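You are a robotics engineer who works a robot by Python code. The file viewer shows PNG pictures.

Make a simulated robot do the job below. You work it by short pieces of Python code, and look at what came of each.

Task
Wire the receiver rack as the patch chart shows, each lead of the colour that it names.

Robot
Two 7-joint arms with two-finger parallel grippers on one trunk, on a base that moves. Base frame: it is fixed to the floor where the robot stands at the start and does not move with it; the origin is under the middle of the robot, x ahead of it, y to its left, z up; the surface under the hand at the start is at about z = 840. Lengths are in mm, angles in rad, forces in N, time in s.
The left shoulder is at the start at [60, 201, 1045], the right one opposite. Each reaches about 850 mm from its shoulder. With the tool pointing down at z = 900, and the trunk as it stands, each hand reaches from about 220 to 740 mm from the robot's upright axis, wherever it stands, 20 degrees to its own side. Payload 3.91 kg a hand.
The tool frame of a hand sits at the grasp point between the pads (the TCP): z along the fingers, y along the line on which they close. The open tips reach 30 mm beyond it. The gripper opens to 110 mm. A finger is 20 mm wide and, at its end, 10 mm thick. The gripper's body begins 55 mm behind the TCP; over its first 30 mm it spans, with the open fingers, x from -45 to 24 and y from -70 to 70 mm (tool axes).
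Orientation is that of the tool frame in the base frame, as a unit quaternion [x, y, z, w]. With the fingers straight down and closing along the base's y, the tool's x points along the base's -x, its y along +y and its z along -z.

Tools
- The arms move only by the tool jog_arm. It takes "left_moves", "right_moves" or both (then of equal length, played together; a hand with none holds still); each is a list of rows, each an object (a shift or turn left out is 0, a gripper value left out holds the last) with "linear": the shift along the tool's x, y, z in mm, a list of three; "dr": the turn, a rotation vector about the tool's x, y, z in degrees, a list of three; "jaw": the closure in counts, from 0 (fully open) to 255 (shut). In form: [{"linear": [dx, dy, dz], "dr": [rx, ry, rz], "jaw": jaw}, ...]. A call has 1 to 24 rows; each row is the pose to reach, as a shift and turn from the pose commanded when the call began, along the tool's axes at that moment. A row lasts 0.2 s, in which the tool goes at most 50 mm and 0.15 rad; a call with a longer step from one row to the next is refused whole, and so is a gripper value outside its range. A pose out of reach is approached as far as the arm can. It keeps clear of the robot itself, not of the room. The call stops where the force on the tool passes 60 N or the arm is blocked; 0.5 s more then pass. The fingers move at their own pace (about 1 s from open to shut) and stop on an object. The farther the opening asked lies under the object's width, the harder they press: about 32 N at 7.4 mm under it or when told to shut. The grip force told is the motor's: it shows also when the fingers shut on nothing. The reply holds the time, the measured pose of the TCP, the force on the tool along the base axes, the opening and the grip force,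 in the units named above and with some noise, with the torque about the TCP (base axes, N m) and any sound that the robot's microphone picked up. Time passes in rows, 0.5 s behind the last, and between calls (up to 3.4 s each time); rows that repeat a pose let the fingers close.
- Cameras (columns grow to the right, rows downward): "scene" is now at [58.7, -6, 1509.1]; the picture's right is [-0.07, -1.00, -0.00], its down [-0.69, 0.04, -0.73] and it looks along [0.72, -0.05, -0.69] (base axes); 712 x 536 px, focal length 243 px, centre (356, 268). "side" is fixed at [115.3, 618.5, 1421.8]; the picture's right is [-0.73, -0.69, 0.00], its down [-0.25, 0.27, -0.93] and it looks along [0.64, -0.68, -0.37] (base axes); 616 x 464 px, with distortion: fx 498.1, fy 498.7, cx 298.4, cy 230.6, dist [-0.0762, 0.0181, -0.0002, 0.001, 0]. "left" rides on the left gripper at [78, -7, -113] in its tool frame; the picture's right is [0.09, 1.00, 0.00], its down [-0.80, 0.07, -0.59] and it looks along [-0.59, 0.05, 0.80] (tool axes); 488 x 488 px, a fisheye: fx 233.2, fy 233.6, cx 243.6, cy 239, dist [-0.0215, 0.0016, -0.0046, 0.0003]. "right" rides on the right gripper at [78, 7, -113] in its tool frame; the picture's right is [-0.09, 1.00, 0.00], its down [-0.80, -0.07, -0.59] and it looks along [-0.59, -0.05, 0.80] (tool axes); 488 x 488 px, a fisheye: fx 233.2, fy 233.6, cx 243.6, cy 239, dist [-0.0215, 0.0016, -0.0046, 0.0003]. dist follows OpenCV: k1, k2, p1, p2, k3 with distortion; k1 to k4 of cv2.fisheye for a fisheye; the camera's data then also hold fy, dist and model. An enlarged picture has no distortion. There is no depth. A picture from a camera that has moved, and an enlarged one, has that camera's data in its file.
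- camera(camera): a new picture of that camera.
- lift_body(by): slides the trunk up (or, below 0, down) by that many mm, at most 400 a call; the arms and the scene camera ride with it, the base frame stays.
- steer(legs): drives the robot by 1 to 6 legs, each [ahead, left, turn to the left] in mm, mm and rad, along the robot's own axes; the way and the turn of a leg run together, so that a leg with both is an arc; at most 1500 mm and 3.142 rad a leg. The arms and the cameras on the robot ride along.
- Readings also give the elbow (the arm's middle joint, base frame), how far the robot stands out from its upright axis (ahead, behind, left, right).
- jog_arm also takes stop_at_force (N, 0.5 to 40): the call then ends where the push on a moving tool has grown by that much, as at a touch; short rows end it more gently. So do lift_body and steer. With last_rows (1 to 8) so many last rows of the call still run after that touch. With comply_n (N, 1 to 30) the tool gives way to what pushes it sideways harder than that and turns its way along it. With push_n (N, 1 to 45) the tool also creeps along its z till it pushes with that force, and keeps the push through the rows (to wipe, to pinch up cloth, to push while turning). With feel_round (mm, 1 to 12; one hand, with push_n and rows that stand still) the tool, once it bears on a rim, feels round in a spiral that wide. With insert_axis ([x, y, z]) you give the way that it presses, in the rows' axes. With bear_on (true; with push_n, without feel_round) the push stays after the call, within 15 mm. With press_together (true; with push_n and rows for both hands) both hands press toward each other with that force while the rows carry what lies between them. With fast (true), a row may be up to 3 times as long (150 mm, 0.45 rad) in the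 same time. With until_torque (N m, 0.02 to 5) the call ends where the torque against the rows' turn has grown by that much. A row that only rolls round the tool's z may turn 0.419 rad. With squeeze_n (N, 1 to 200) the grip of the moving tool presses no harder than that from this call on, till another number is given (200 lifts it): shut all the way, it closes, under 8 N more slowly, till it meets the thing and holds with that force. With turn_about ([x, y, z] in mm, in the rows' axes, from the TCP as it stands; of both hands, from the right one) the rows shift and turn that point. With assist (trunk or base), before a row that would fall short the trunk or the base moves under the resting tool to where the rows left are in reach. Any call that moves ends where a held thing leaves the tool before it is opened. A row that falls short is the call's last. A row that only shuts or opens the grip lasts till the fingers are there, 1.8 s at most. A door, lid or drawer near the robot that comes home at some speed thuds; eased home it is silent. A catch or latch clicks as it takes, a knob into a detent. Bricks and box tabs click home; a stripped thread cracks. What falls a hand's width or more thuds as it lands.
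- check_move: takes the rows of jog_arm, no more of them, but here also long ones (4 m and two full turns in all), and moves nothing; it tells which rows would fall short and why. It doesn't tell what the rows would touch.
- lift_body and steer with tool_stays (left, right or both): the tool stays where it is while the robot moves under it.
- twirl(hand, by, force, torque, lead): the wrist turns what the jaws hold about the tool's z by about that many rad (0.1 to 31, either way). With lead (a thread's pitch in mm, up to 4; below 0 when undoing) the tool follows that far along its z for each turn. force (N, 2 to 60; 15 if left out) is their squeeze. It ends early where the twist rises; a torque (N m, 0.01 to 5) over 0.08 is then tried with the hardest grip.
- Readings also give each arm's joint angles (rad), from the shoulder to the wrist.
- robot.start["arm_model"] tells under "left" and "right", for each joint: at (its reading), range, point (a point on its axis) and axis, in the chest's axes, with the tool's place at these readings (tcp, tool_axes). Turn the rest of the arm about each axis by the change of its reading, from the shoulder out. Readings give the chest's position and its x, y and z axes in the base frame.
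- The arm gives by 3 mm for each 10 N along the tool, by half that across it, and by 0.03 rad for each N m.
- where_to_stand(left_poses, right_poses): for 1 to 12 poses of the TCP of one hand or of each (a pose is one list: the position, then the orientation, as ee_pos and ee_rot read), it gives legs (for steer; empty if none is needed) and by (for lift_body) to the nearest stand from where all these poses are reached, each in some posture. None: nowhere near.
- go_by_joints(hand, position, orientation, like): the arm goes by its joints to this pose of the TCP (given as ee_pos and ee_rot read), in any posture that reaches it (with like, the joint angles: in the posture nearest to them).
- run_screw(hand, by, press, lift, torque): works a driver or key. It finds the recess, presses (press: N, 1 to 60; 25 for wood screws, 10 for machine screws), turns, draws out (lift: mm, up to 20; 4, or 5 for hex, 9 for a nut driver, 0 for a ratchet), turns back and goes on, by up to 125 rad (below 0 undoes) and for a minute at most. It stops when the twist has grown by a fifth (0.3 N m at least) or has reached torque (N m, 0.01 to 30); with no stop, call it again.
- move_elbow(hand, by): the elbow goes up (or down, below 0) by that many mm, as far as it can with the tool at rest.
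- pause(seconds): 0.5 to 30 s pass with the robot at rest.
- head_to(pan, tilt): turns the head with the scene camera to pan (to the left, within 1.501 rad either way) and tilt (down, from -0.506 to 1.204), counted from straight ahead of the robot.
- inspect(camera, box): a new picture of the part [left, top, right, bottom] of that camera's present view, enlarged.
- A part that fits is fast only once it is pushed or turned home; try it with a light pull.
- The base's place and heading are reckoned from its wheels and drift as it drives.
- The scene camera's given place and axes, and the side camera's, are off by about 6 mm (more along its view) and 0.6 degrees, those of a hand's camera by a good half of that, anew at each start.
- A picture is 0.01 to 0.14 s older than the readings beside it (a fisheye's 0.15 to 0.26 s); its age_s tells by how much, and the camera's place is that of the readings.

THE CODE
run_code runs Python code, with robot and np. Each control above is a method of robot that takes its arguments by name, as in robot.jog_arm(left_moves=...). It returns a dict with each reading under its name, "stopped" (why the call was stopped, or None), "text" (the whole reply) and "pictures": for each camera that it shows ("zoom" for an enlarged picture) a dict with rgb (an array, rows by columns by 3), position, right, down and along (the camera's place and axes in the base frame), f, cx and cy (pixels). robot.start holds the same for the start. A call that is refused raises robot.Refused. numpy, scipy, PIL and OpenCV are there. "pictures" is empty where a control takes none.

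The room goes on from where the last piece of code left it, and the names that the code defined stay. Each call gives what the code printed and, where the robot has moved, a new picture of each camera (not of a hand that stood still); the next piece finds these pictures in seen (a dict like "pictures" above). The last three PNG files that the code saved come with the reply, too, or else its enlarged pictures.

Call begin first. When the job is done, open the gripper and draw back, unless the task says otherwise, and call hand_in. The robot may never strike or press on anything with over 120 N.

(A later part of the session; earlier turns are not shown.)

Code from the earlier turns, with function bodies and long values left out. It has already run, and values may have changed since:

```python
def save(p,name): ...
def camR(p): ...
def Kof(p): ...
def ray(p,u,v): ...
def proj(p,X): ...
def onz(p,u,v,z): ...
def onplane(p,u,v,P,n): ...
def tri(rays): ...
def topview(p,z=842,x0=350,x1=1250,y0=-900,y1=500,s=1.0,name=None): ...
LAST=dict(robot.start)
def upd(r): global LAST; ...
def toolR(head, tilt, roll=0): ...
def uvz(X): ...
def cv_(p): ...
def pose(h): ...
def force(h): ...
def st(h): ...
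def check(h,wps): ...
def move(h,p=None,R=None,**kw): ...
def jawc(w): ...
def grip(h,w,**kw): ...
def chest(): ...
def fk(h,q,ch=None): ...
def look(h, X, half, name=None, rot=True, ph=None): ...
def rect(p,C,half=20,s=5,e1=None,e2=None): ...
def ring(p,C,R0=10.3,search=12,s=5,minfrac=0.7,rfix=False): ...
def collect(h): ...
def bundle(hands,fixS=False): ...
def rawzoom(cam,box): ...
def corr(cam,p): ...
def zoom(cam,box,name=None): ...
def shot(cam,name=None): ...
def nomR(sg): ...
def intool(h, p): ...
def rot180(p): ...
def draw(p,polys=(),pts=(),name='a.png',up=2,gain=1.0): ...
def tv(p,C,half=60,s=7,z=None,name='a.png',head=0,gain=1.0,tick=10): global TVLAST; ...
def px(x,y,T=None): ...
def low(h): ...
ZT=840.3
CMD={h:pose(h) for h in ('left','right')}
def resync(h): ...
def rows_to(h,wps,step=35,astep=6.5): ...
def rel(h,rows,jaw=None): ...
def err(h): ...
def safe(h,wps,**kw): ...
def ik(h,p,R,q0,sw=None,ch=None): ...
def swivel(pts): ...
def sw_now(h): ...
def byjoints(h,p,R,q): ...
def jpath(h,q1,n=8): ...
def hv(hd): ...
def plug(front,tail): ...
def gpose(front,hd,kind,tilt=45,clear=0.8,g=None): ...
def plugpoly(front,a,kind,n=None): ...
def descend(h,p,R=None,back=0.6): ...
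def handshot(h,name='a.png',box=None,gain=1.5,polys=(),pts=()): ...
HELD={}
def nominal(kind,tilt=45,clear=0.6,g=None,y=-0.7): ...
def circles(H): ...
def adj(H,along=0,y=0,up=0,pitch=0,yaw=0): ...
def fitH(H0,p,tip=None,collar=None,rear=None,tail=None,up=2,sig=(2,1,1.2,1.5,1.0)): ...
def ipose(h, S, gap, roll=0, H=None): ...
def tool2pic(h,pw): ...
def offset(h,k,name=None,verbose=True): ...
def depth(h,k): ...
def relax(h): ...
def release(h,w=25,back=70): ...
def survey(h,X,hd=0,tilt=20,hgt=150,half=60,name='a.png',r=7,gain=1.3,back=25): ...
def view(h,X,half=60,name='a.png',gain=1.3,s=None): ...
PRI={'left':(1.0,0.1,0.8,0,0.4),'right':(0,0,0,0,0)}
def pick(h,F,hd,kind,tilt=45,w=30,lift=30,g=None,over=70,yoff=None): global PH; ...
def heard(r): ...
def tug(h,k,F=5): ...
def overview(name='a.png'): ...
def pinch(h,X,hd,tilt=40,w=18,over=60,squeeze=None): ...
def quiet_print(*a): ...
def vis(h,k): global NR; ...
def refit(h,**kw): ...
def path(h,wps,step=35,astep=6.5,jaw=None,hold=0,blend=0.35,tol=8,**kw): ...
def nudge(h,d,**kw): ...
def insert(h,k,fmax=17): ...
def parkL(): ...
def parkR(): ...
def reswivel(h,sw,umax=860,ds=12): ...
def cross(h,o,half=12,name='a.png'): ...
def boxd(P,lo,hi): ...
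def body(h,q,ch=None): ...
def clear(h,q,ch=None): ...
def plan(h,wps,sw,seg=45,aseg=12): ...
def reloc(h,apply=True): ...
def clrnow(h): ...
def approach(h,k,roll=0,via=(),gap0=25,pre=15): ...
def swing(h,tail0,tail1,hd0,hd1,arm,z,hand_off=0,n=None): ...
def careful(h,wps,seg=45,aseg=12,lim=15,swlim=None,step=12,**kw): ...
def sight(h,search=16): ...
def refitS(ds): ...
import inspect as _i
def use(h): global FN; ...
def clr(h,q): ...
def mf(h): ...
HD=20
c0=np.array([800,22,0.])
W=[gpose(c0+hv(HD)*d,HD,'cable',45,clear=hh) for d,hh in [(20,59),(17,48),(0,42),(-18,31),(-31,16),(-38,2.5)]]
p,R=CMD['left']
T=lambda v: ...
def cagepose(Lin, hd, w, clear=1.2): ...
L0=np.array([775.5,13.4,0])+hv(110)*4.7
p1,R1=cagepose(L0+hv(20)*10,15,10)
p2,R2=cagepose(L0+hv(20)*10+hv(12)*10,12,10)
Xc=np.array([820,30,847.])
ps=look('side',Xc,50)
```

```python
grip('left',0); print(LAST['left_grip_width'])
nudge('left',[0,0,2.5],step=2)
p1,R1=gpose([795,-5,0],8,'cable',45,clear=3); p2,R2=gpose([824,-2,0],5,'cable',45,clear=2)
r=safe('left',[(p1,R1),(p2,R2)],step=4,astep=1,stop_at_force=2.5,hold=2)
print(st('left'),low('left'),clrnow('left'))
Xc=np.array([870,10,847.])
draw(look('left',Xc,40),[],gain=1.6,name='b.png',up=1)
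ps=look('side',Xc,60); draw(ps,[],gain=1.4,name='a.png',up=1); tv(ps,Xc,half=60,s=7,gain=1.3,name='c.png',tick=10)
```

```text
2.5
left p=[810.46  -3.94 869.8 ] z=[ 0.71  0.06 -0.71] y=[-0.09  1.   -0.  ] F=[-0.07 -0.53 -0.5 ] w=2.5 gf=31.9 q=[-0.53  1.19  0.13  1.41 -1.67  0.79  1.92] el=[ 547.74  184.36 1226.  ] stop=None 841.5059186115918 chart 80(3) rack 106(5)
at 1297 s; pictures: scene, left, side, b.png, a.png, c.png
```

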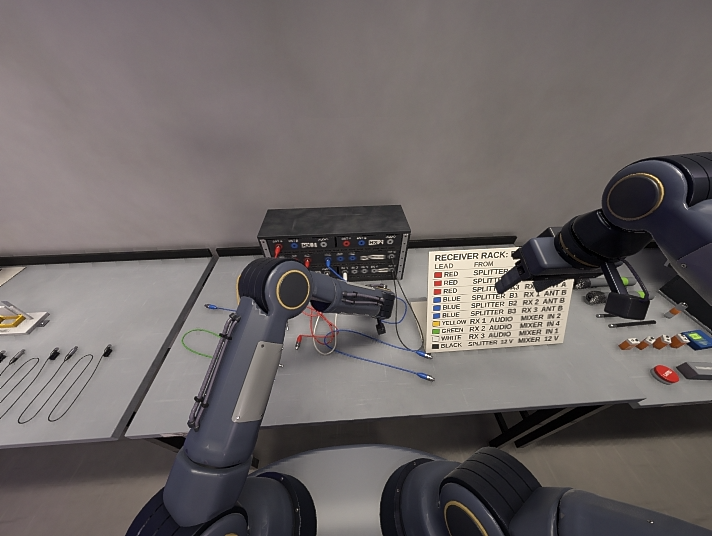

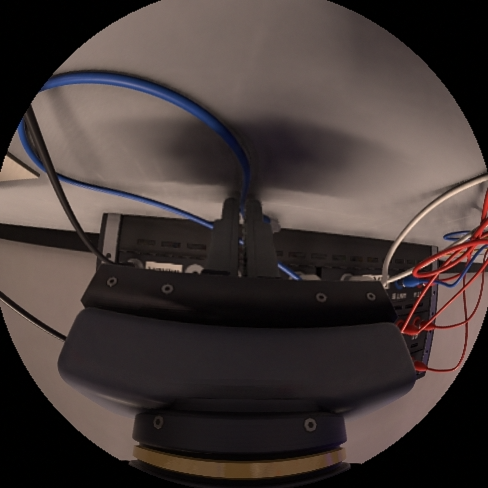

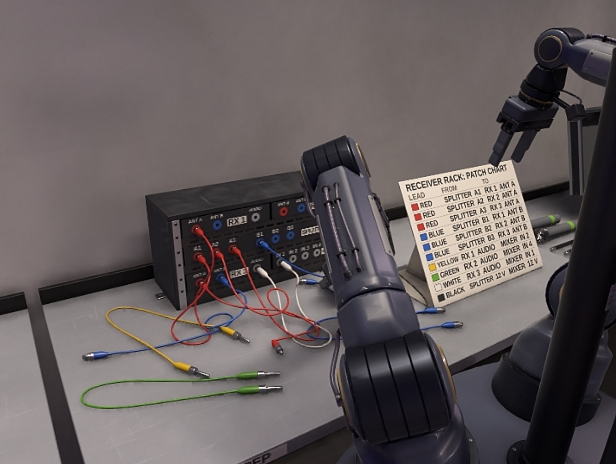

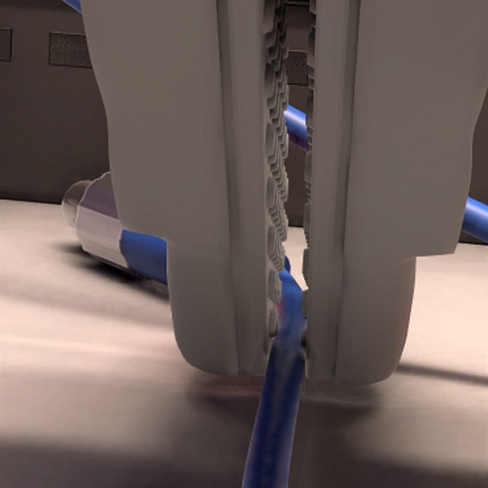

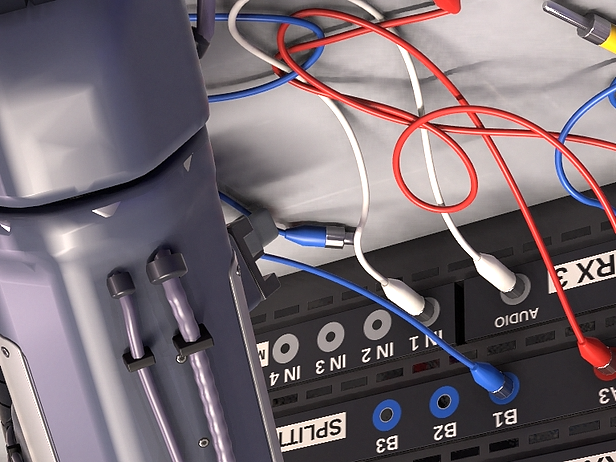

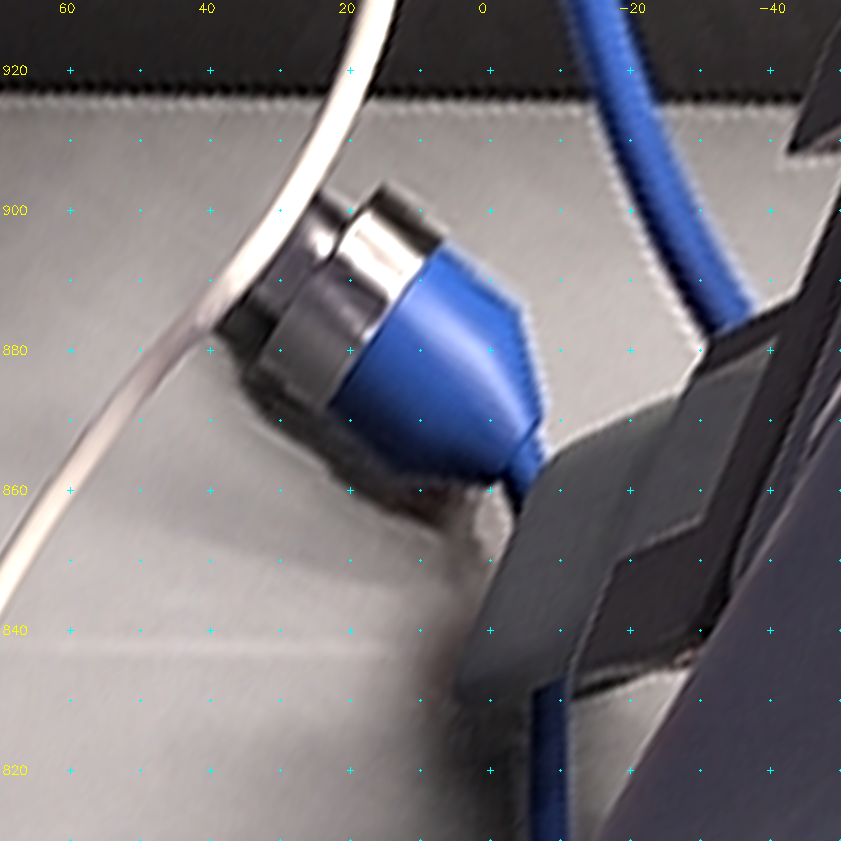

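```python
t0=np.array([853,2,0.]); W=[]
for t,hd_ in [([835,5],15),([812,10],28),([795,12],40),([780,5],45)]:
    W.append(gpose(np.array([t[0],t[1],0.])-hv(hd_)*28,hd_,'cable',45,clear=2))
plan('left',W,24)
r=safe('left',W,step=4,astep=1.5,stop_at_force=2.5,hold=2)
print(st('left'),low('left'),clrnow('left'))
Xc=np.array([795,15,847.])
draw(look('left',Xc,40),[],gain=1.6,name='b.png',up=1)
ps=look('side',Xc,60); tv(ps,Xc,half=60,s=7,gain=1.3,name='c.png',tick=10)
```

```text
[794.29  -5.91 870.58] [-0.58  1.22  0.15  1.36 -1.57  0.95  1.99] 0 chart 58(3) rack 110(5)
[784.54  -7.85 870.58] [-0.61  1.25  0.16  1.32 -1.51  1.04  2.04] 0 chart 44(3) rack 112(5)
[774.79  -9.78 870.58] [-0.64  1.28  0.16  1.27 -1.44  1.13  2.09] 0 chart 32(3) rack 115(5)
[768.75 -12.44 870.58] [-0.66  1.31  0.16  1.21 -1.38  1.21  2.12] 0 chart 19(3) rack 114(5)
[762.72 -15.09 870.58] [-0.68  1.35  0.17  1.14 -1.32  1.29  2.15] 0 chart 8(3) rack 113(5)
[750.2  -24.8  870.58] [-0.71  1.38  0.17  1.07 -1.26  1.37  2.18] 0 chart -10(7) rack 120(5)
left p=[750.41 -25.13 870.3 ] z=[ 0.5   0.5  -0.71] y=[-0.71  0.71  0.  ] F=[-0.32  0.02 -1.1 ] w=2.5 gf=31.7 q=[-0.7   1.38  0.18  1.08 -1.27  1.37  2.19] el=[ 528.97  106.48 1186.3 ] stop=None 842.0157174505146 chart -9(7) rack 120(5)
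at 1304 s; pictures: scene, left, side, b.png, c.png
```

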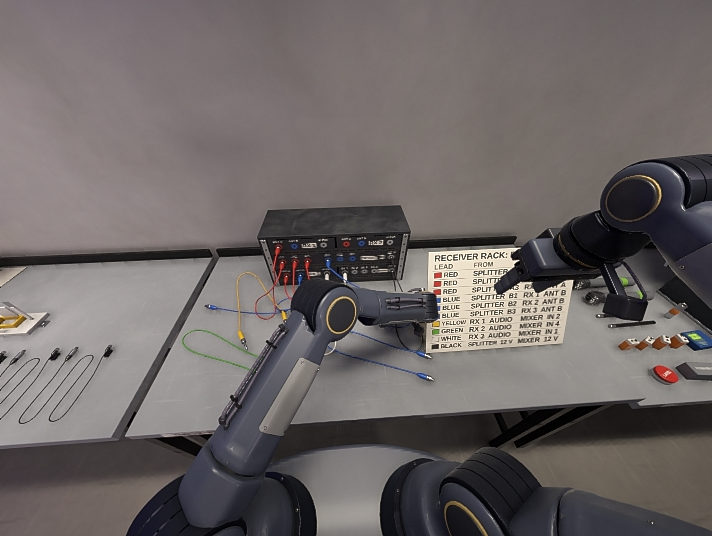

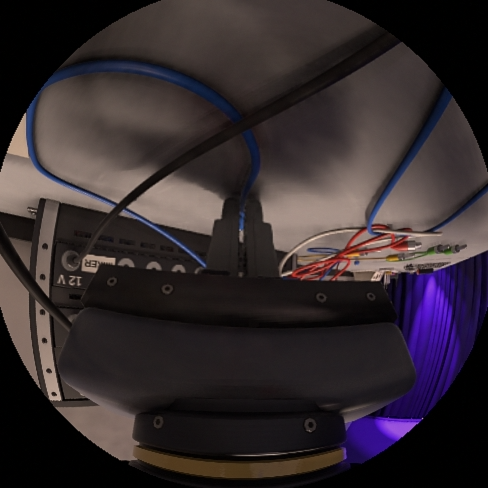

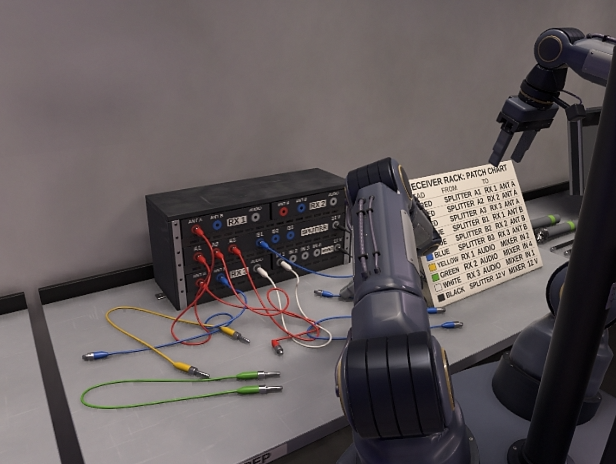

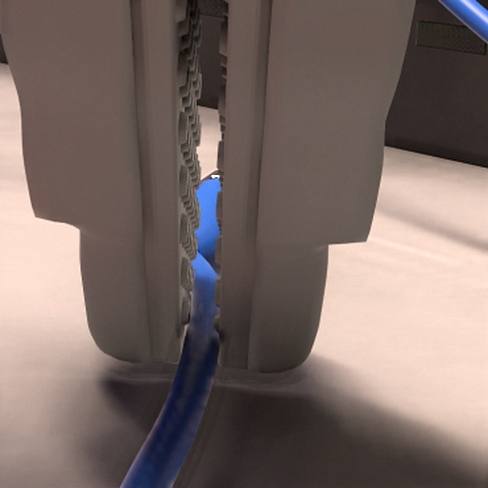

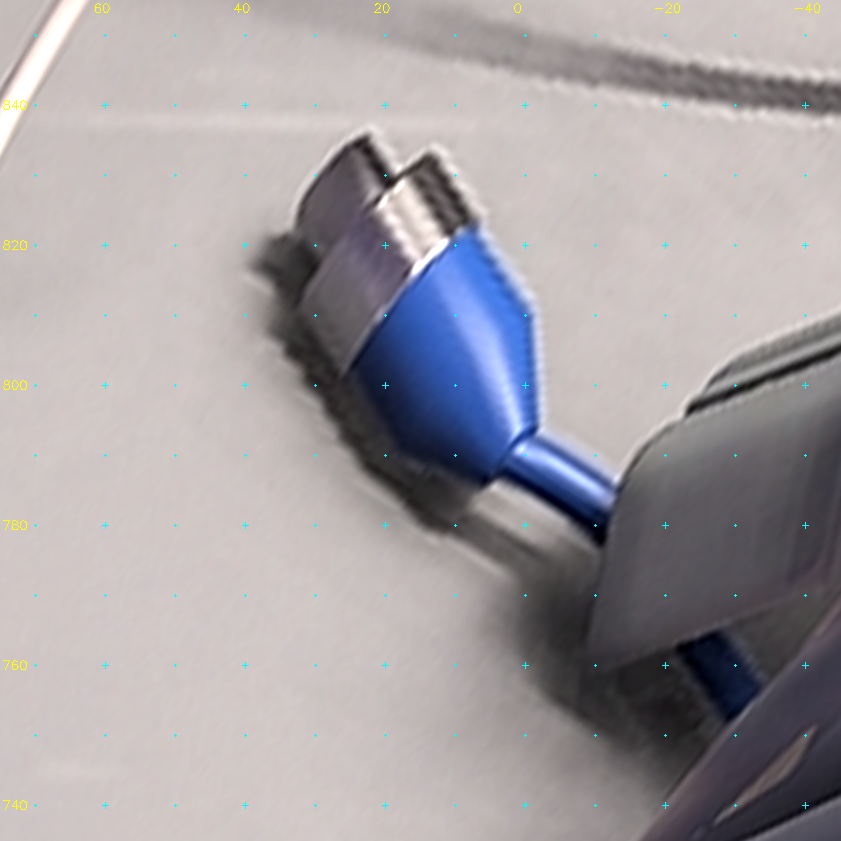

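```python
F=np.array([780,6,0.])+hv(35)*41+hv(128)*4
p1,R1=gpose(F,39,'bnc',45,clear=1.8); p0,R0_=CMD['left']; print(p0,p1)
rows=[(p0,R0_)]*2+[((p0+p1)/2,toolR(42,45)),(p1,R1),(p1,R1),(p1,R1)]
r=upd(robot.jog_arm(left_moves=rel('left',rows,jawc(44)))); CMD['left']=(p1,R1); print(r['stopped'])
print(st('left'),low('left'),clrnow('left'))
Xc=np.array([800,22,847.])
draw(look('left',Xc,45),[plugpoly(np.array([F[0],F[1],ZT+6.9]),hv(39),'bnc')],gain=1.6,name='b.png',up=1)
ps=look('side',Xc,60); draw(ps,[],gain=1.3,name='c.png',up=1)
```

```text
[750.27 -24.92 870.48] [783.81  10.55 870.38]
None
left p=[785.14  12.   871.  ] z=[ 0.55  0.45 -0.71] y=[-0.63  0.78  0.  ] F=[ 0.19 -0.36  0.5 ] w=43.8 gf=0.0 q=[-0.63  1.32  0.14  1.18 -1.35  1.23  2.12] el=[ 541.53  140.34 1198.4 ] stop=None 842.7398372570123 chart 19(3) rack 93(5)
at 1306 s; pictures: scene, left, side, b.png, c.png
```

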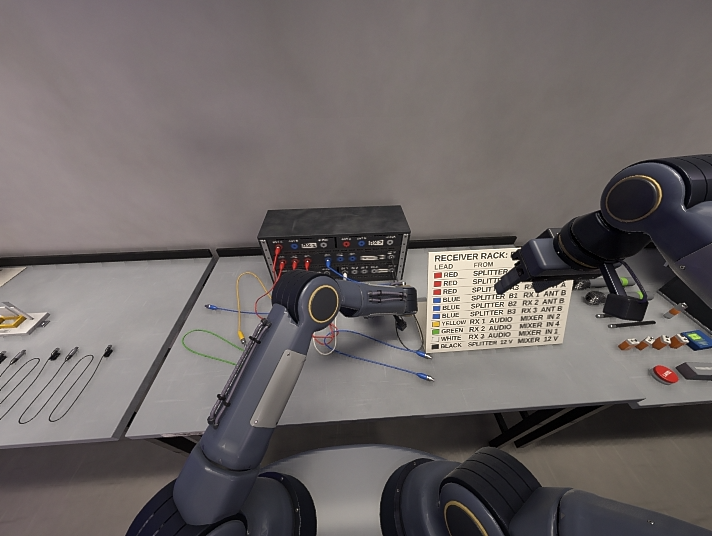

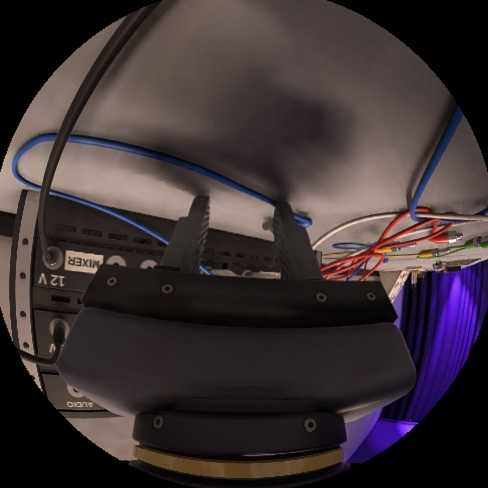

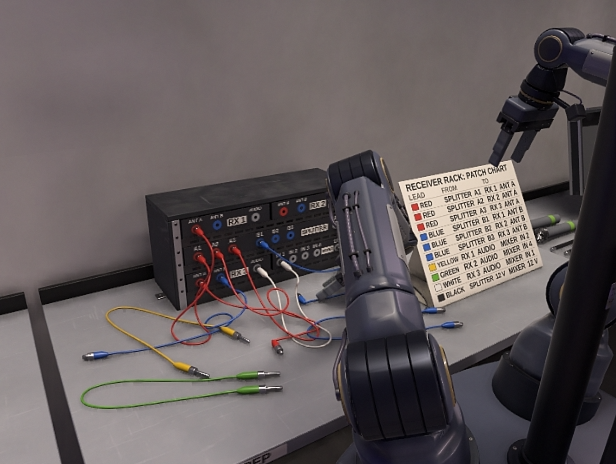

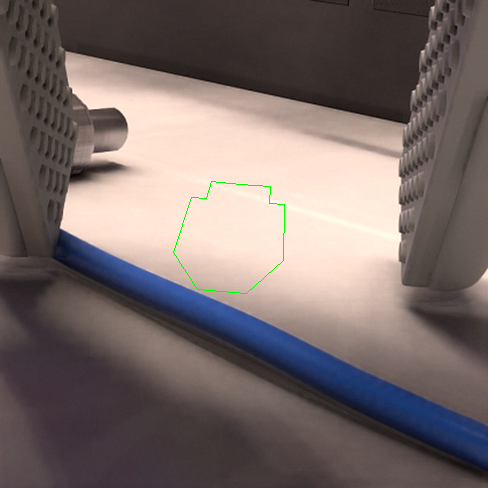

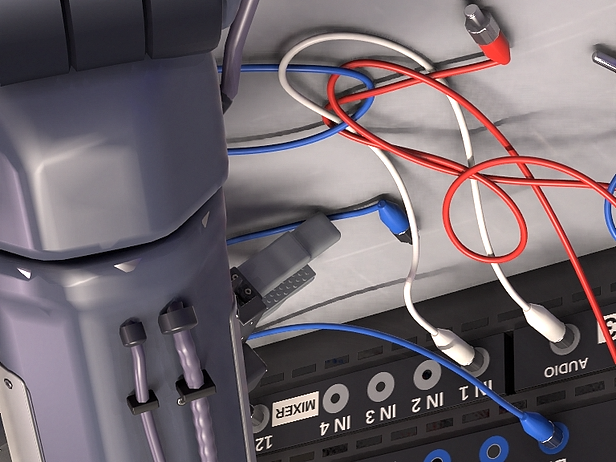

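```python
p0,R0_=CMD['left']
ok=careful('left',[(p0+[-8,5,15],toolR(32,45)),(np.array([765,40,915.]),toolR(15,42)),(np.array([755,70,955.]),toolR(-5,35))],step=8,stop_at_force=3,lim=12)
nudge('left',[0,0,0.1],jaw=jawc(70),hold=5)
view('left',np.array([805,75,847.]),60)
```

```text
left p=[755.4   71.15 954.  ] z=[ 0.57 -0.05 -0.82] y=[ 0.09  1.   -0.  ] F=[ 0.29  0.49 -0.6 ] w=43.8 gf=0.0 q=[-0.33  0.79  0.29  1.73 -1.4   0.71  1.46] el=[ 497.94  296.95 1302.4 ] stop=None 29 chart 143(5) rack 149(5)
at 1315 s; pictures: scene, left, side, a.png
```

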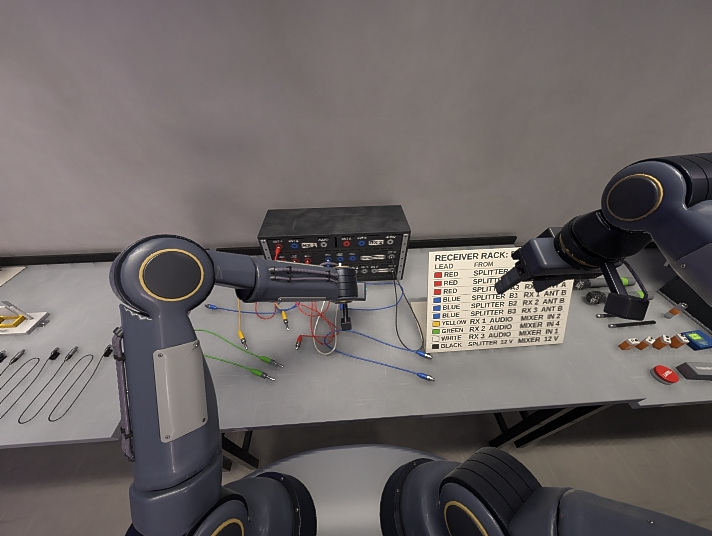

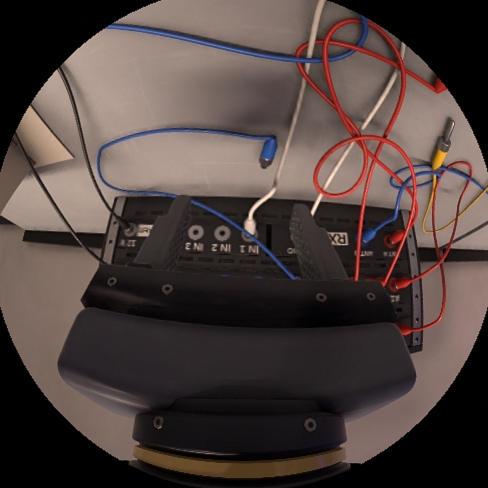

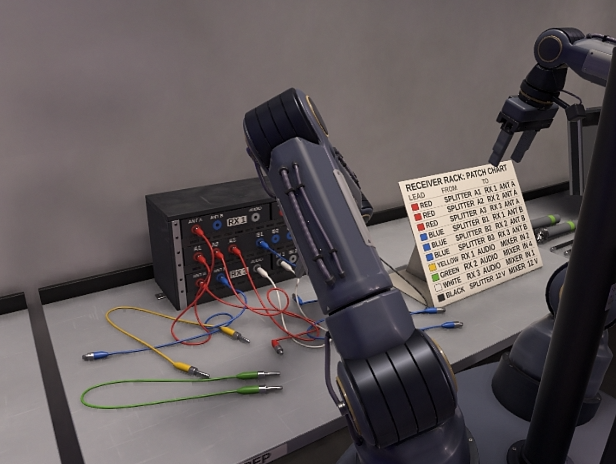

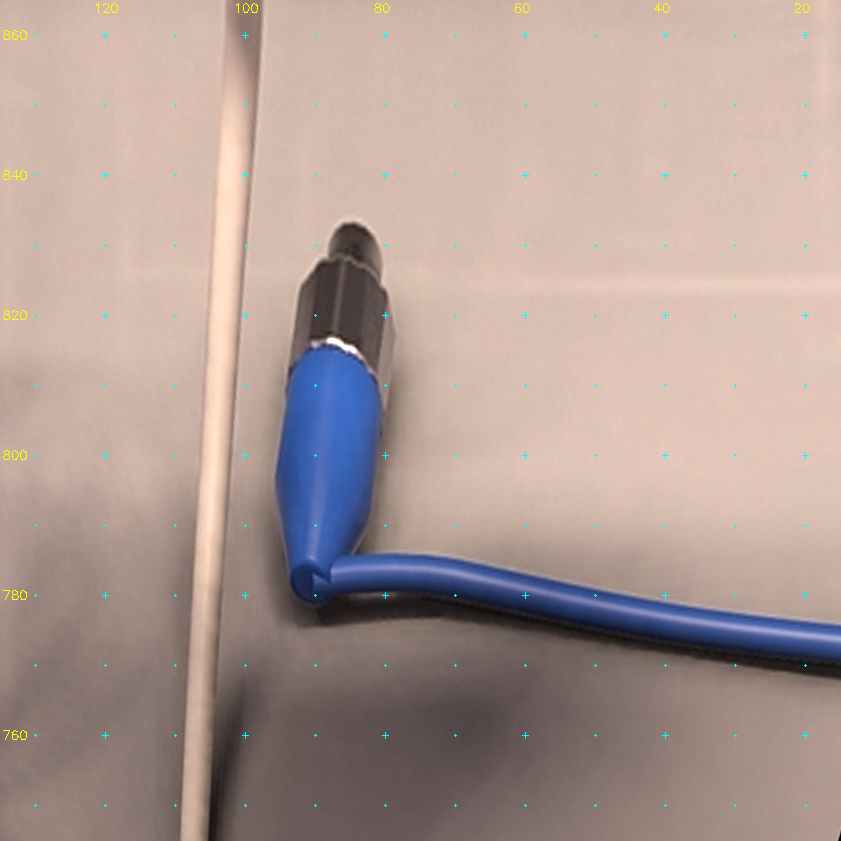

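```python
tail=px(311,581); hd=-8.5; F=tail+39.2*hv(hd); print(tail,F)
G=F-hv(hd)*21; A=G+hv(hd)*44
W=[gpose([770,45,0],hd,'cable',45,clear=40),gpose([790,45,0],hd,'cable',45,clear=14),gpose([A[0],45,0],hd,'cable',45,clear=4),gpose([A[0],A[1],0],hd,'cable',45,clear=3)]
nudge('left',[0,0,0.1],jaw=jawc(23),hold=2)
ok=careful('left',W,step=7,stop_at_force=3)
nudge('left',[0,0,0.1],hold=3); print(low('left'))
draw(look('left',G,55),[plugpoly(np.array([F[0],F[1],ZT+6.9]),hv(hd),'bnc')],gain=1.6,name='b.png',up=2)
```

```text
[782.    90.57 847.  ] [820.77  84.78 847.  ]
left p=[830.78  83.4  870.2 ] z=[ 0.7  -0.11 -0.7 ] y=[ 0.15  0.99 -0.  ] F=[ 0.17 -0.68 -0.9 ] w=22.5 gf=0.0 q=[-0.27  1.03  0.14  1.61 -2.02  0.52  1.9 ] el=[ 553.24  278.61 1241.8 ] stop=None 26 chart 178(6) rack 82(5)
842.046413191608
at 1326 s; pictures: scene, left, side, b.png
```

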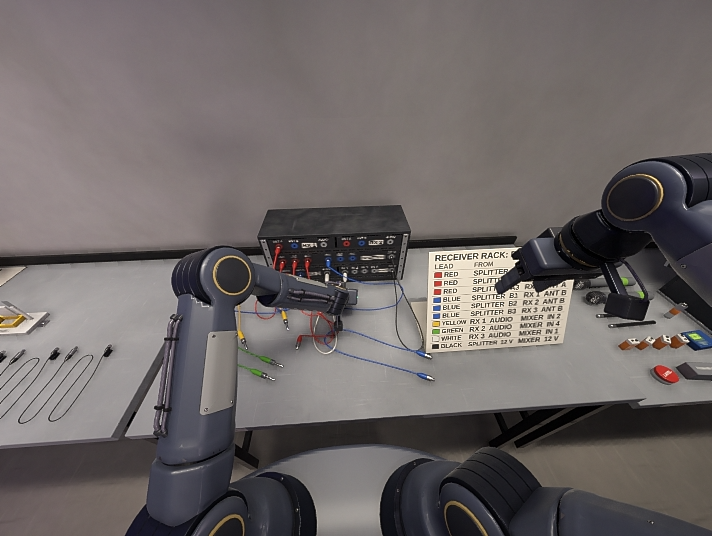

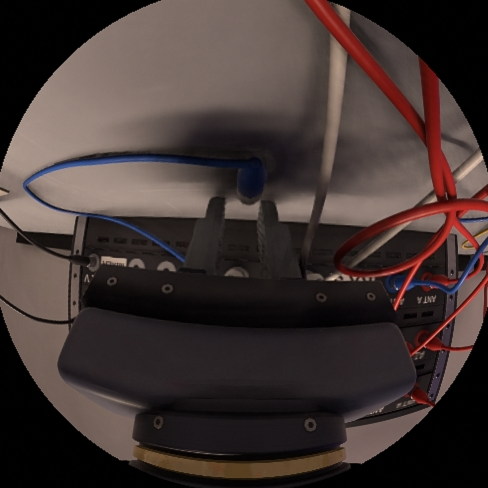

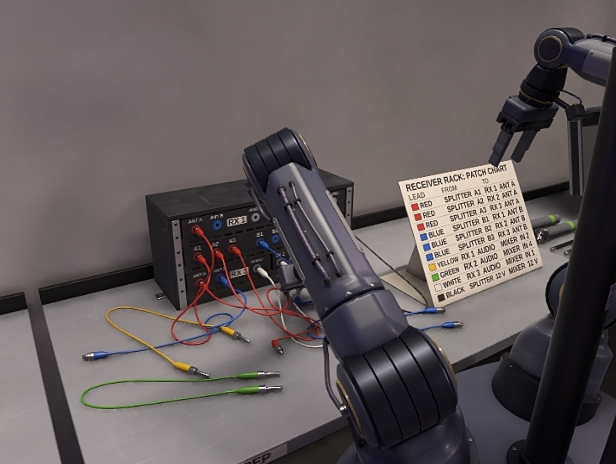

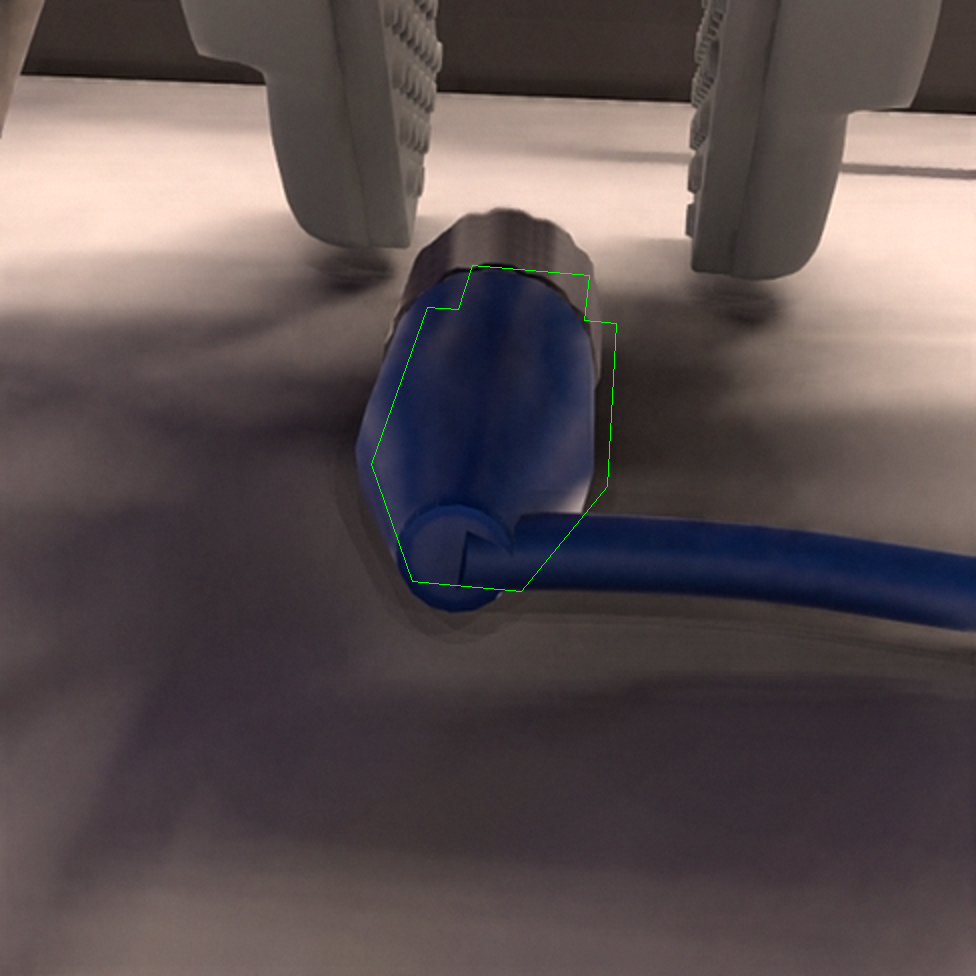

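```python
F2=F+hv(hd)*2.5+hv(hd+90)*2
pg,Rg=gpose(F2,hd,'bnc',45)
nudge('left',hv(hd+90)*1.5,step=2,jaw=jawc(27),hold=2)
r=move('left',pg+[0,0,2],Rg,step=4,stop_at_force=3,hold=1)
draw(look('left',G,45),[plugpoly(np.array([F2[0],F2[1],ZT+6.9]),hv(hd),'bnc')],gain=1.6,name='a.png',up=1)
r=move('left',pg-[0,0,3],Rg,step=0.8,stop_at_force=2.5); print('touch' if r['stopped'] else 'no touch',round(low('left'),1))
if r['stopped']: nudge('left',[0,0,0.6])
grip('left',0); print('width',LAST['left_grip_width'])
nudge('left',[-5,-15,12],step=4,hold=1,stop_at_force=4)
HELD['left']=adj(nominal('bnc',45,y=-0.7),*PRI['left'])
PH=handshot('left','b.png',polys=circles(HELD['left']))
```

```text
STOPPED stopped in row 5 (left hand): the force on the tool changed by as much as w
STOPPED stopped in row 8 (left hand): the force on the tool changed by as much as w
touch 839.8
width 12.7
at 1339 s; pictures: scene, left, side, a.png, b.png
```

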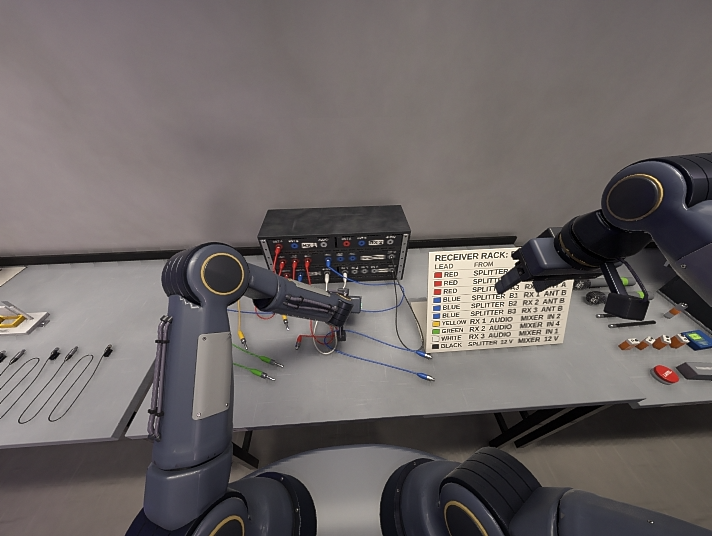

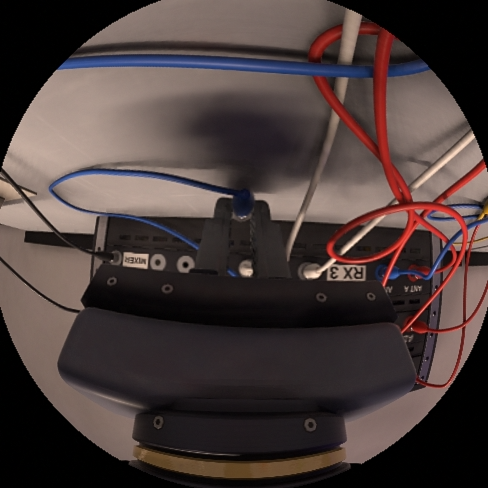

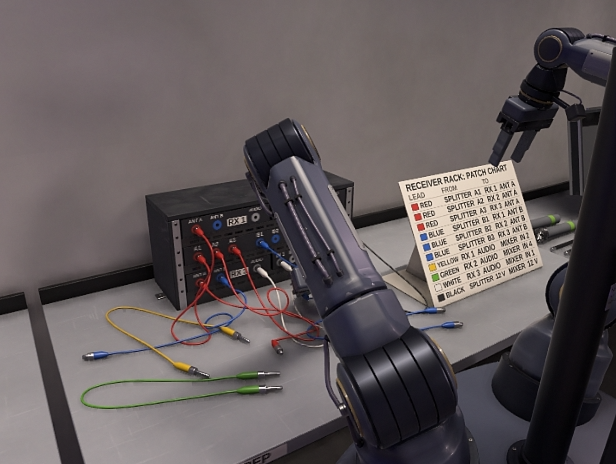

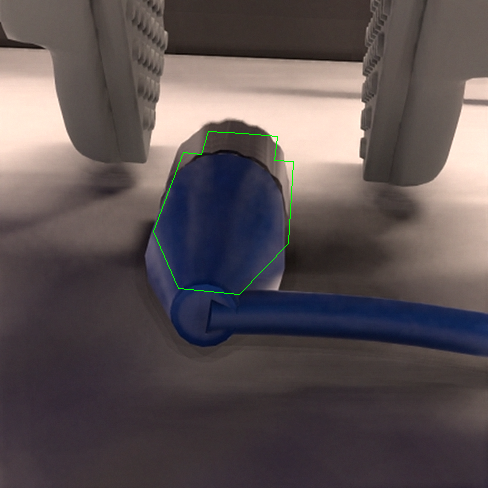

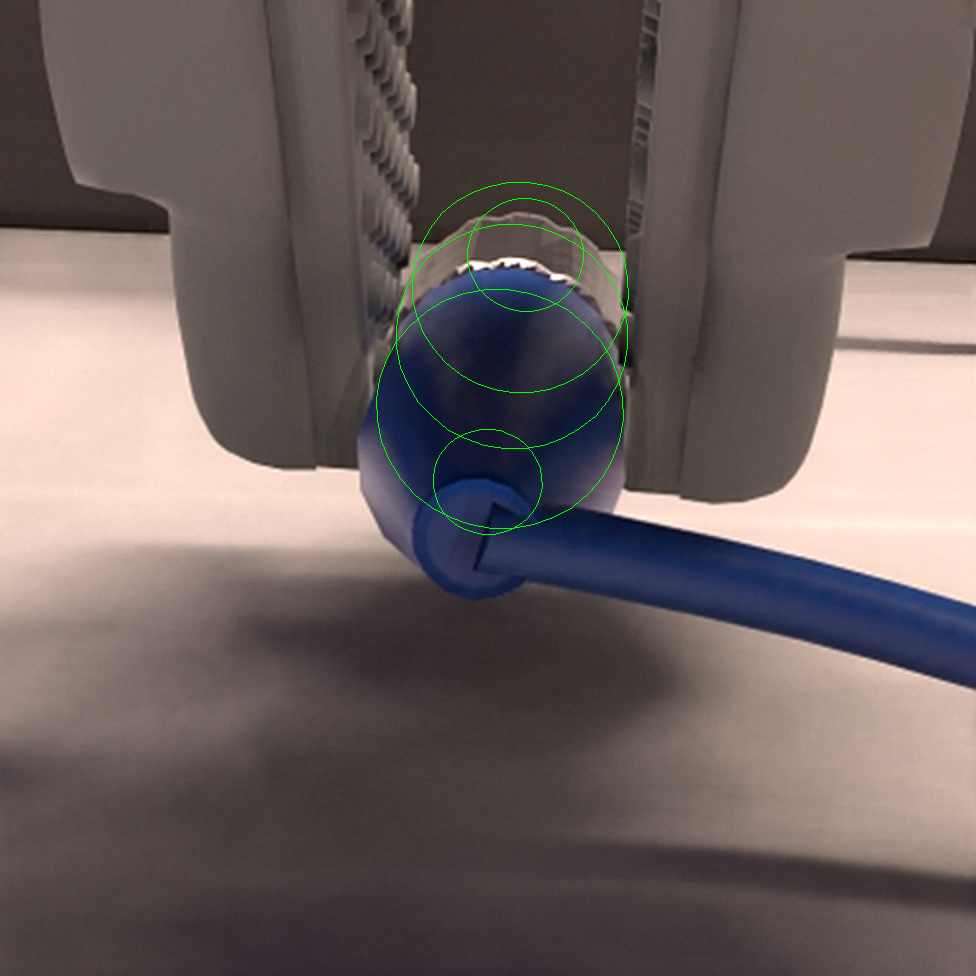

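```python
print(mf('left'))
p,R=CMD['left']
r=safe('left',[(p+[-8,-15,30],toolR(-5,45)),(np.array([755,60,980.]),toolR(0,45)),(np.array([760,130,1050.]),toolR(0,45)),(np.array([785,232,1050.]),toolR(0,45))],step=10,astep=3,stop_at_force=3,hold=2)
print(st('left'),sw_now('left'),clrnow('left'))
PH=handshot('left','b.png',polys=circles(HELD['left']))
```

```text
[-0.08  0.29 -0.54]
left p=[ 783.17  233.85 1048.8 ] z=[ 0.71  0.   -0.71] y=[-0.  1.  0.] F=[ 0.63  0.78 -0.2 ] w=12.7 gf=32.4 q=[-0.09  0.42  0.23  1.84 -1.36  0.53  1.23] el=[ 411.28  379.7  1347.8 ] stop=None 26.325240634628916 chart 300(5) rack 144(5)
at 1353 s; pictures: scene, left, side, b.png
```

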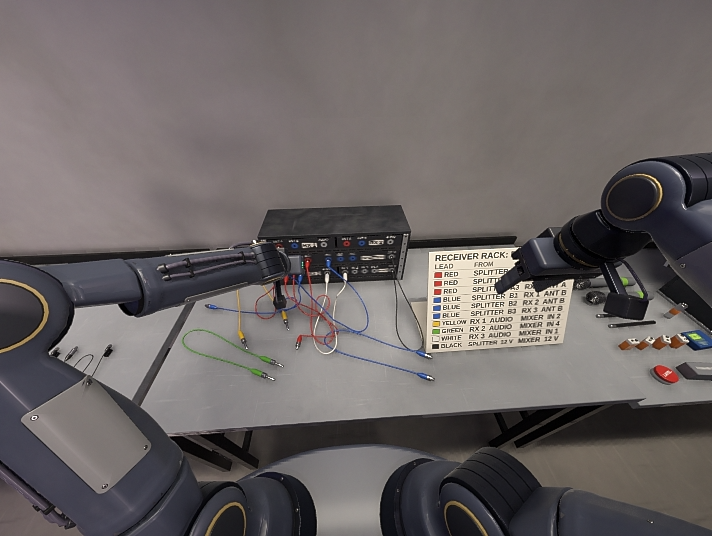

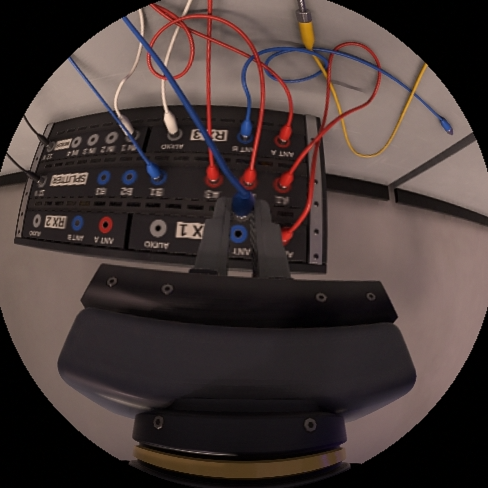

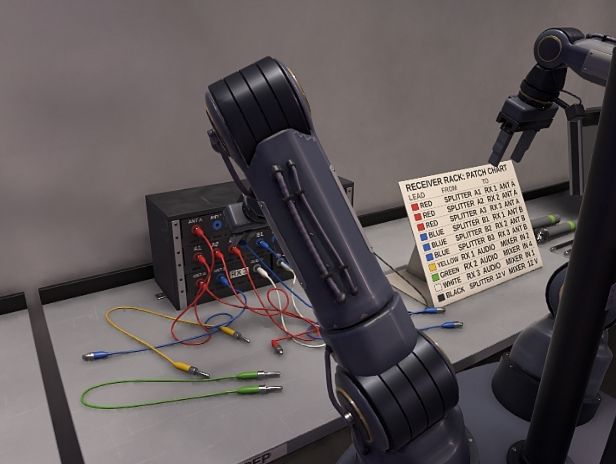

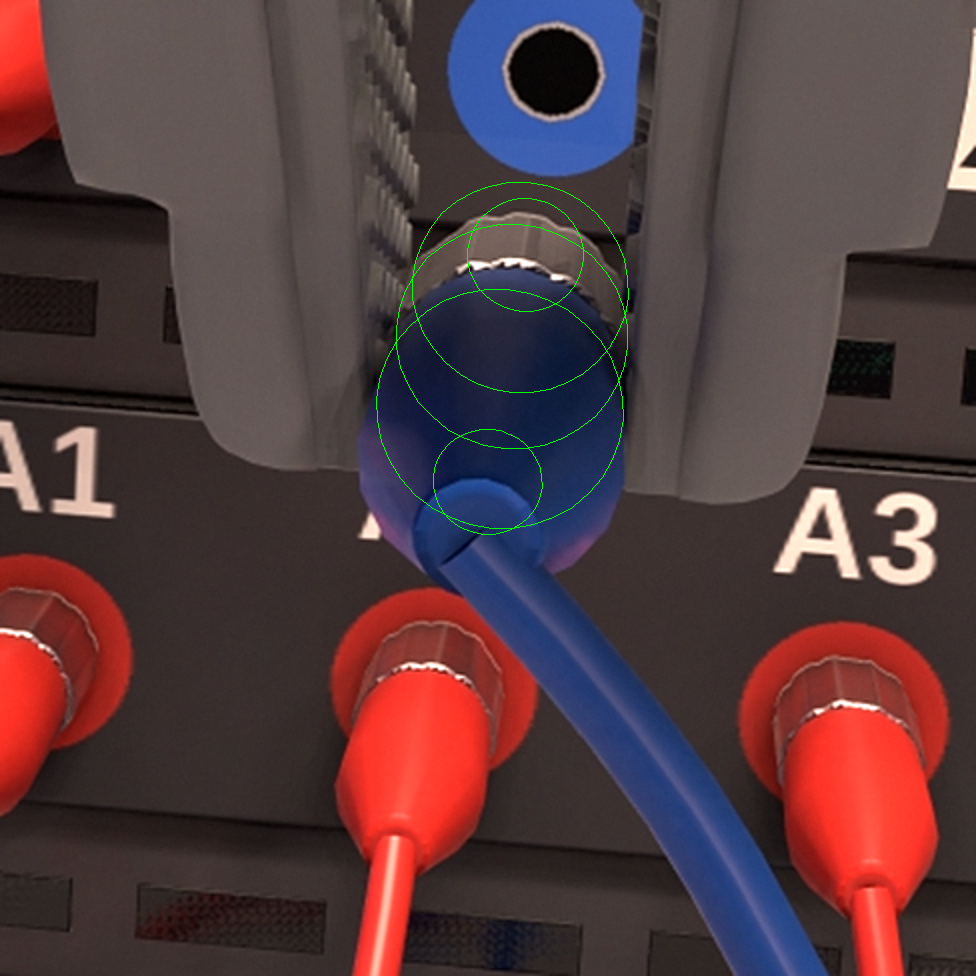

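```python
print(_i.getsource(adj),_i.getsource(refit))
HELD['left']=adj(HELD['left'],-6,0,0,0,0)
refit('left',collar=(517,211),rear=(508,260),tail=(476,540))
ok=approach('left','1B')
```

```text
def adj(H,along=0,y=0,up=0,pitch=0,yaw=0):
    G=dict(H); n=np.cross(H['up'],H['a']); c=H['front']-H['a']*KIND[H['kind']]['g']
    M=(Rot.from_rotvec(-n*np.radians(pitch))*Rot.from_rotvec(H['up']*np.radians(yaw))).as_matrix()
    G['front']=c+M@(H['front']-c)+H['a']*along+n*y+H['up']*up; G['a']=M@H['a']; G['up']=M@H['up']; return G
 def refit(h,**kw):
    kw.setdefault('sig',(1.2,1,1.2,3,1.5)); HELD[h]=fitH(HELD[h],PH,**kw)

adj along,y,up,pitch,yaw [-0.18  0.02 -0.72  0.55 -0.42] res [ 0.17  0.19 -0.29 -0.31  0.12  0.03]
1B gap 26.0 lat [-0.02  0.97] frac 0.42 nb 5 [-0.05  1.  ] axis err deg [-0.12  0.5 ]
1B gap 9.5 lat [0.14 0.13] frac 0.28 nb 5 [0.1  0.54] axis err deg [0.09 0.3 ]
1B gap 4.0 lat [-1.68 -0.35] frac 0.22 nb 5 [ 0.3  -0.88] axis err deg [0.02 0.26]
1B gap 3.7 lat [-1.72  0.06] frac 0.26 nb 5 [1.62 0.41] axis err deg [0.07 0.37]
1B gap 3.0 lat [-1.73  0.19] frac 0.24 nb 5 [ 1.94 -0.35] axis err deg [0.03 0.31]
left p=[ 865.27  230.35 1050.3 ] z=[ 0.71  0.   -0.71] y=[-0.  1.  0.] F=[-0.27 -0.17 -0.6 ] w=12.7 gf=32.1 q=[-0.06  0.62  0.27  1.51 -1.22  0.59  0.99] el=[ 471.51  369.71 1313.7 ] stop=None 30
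at 1359 s; pictures: scene, left, side, a.png
```

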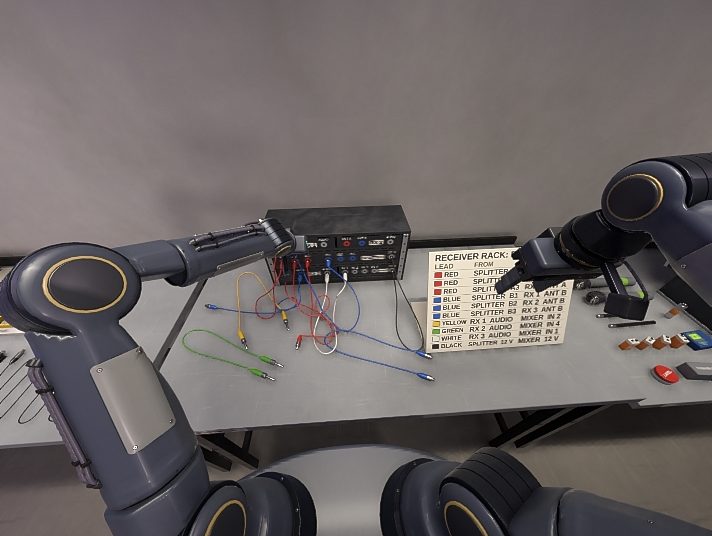

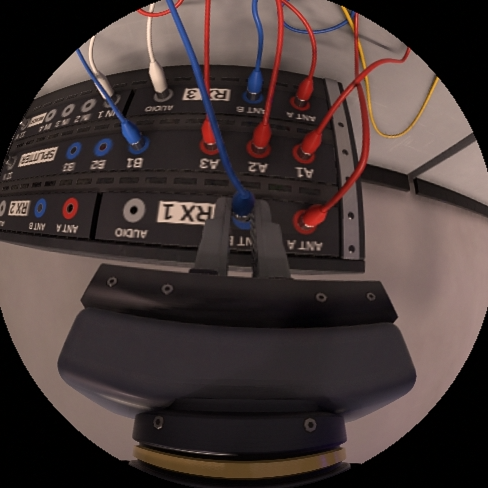

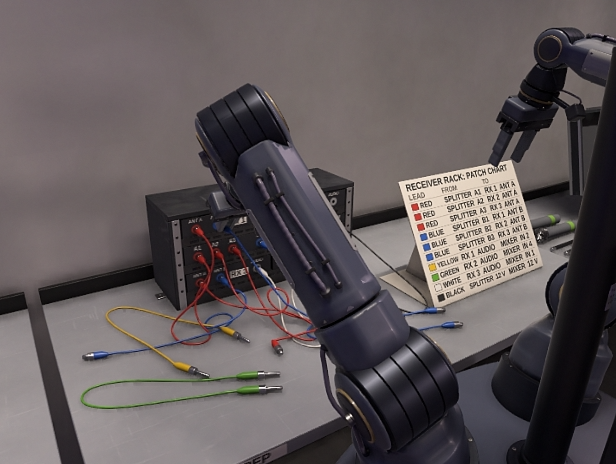

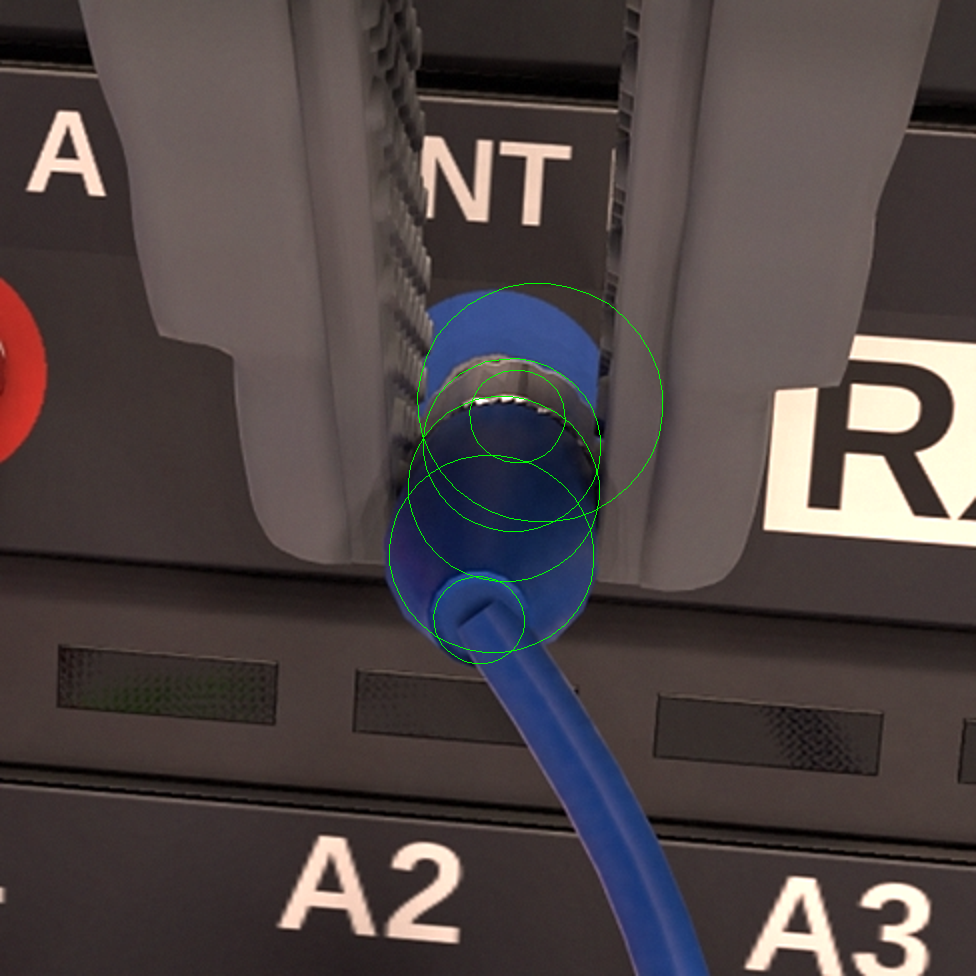

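```python
src=_i.getsource(offset).replace("    d=o[0]-tip if o else d2\n","    d=o[0]-tip if o else d2\n    if o and len(ds)>=3 and np.linalg.norm((d-d2)[1:])>0.9: d=d2\n")
exec(src)
for i in range(5):
    g,l=offset('left','1B','a.png')
    if np.linalg.norm(l)<0.45: break
    nudge('left',0.75*l,hold=2)
if np.linalg.norm(l)<0.7:
    if insert('left','1B'): tug('left','1B')
PH=handshot('left','b.png',polys=circles(HELD['left']))
```

```text
1B gap 3.7 lat [ 4.1  -0.52] frac 0.35 nb 5 [ 3.83 -0.36] axis err deg [-0.01  0.31]
1B gap 4.0 lat [0.34 0.04] frac 0.26 nb 5 [0.34 0.04] axis err deg [0.08 0.27]
entry 6.2 [-3.82  0.79  0.02]
6.33 [-7.94  0.53 -0.61]
10.25 [-6.67  1.23 -2.4 ]
11.34 [-11.41   1.    -1.46]
12.02 [-14.7    1.42  -1.73]
11.98 [-19.35   0.69  -0.43]
tug 11.98 -> 12.03 [ 4.68  0.39 -0.86]
at 1375 s; pictures: scene, left, side, a.png, b.png
```

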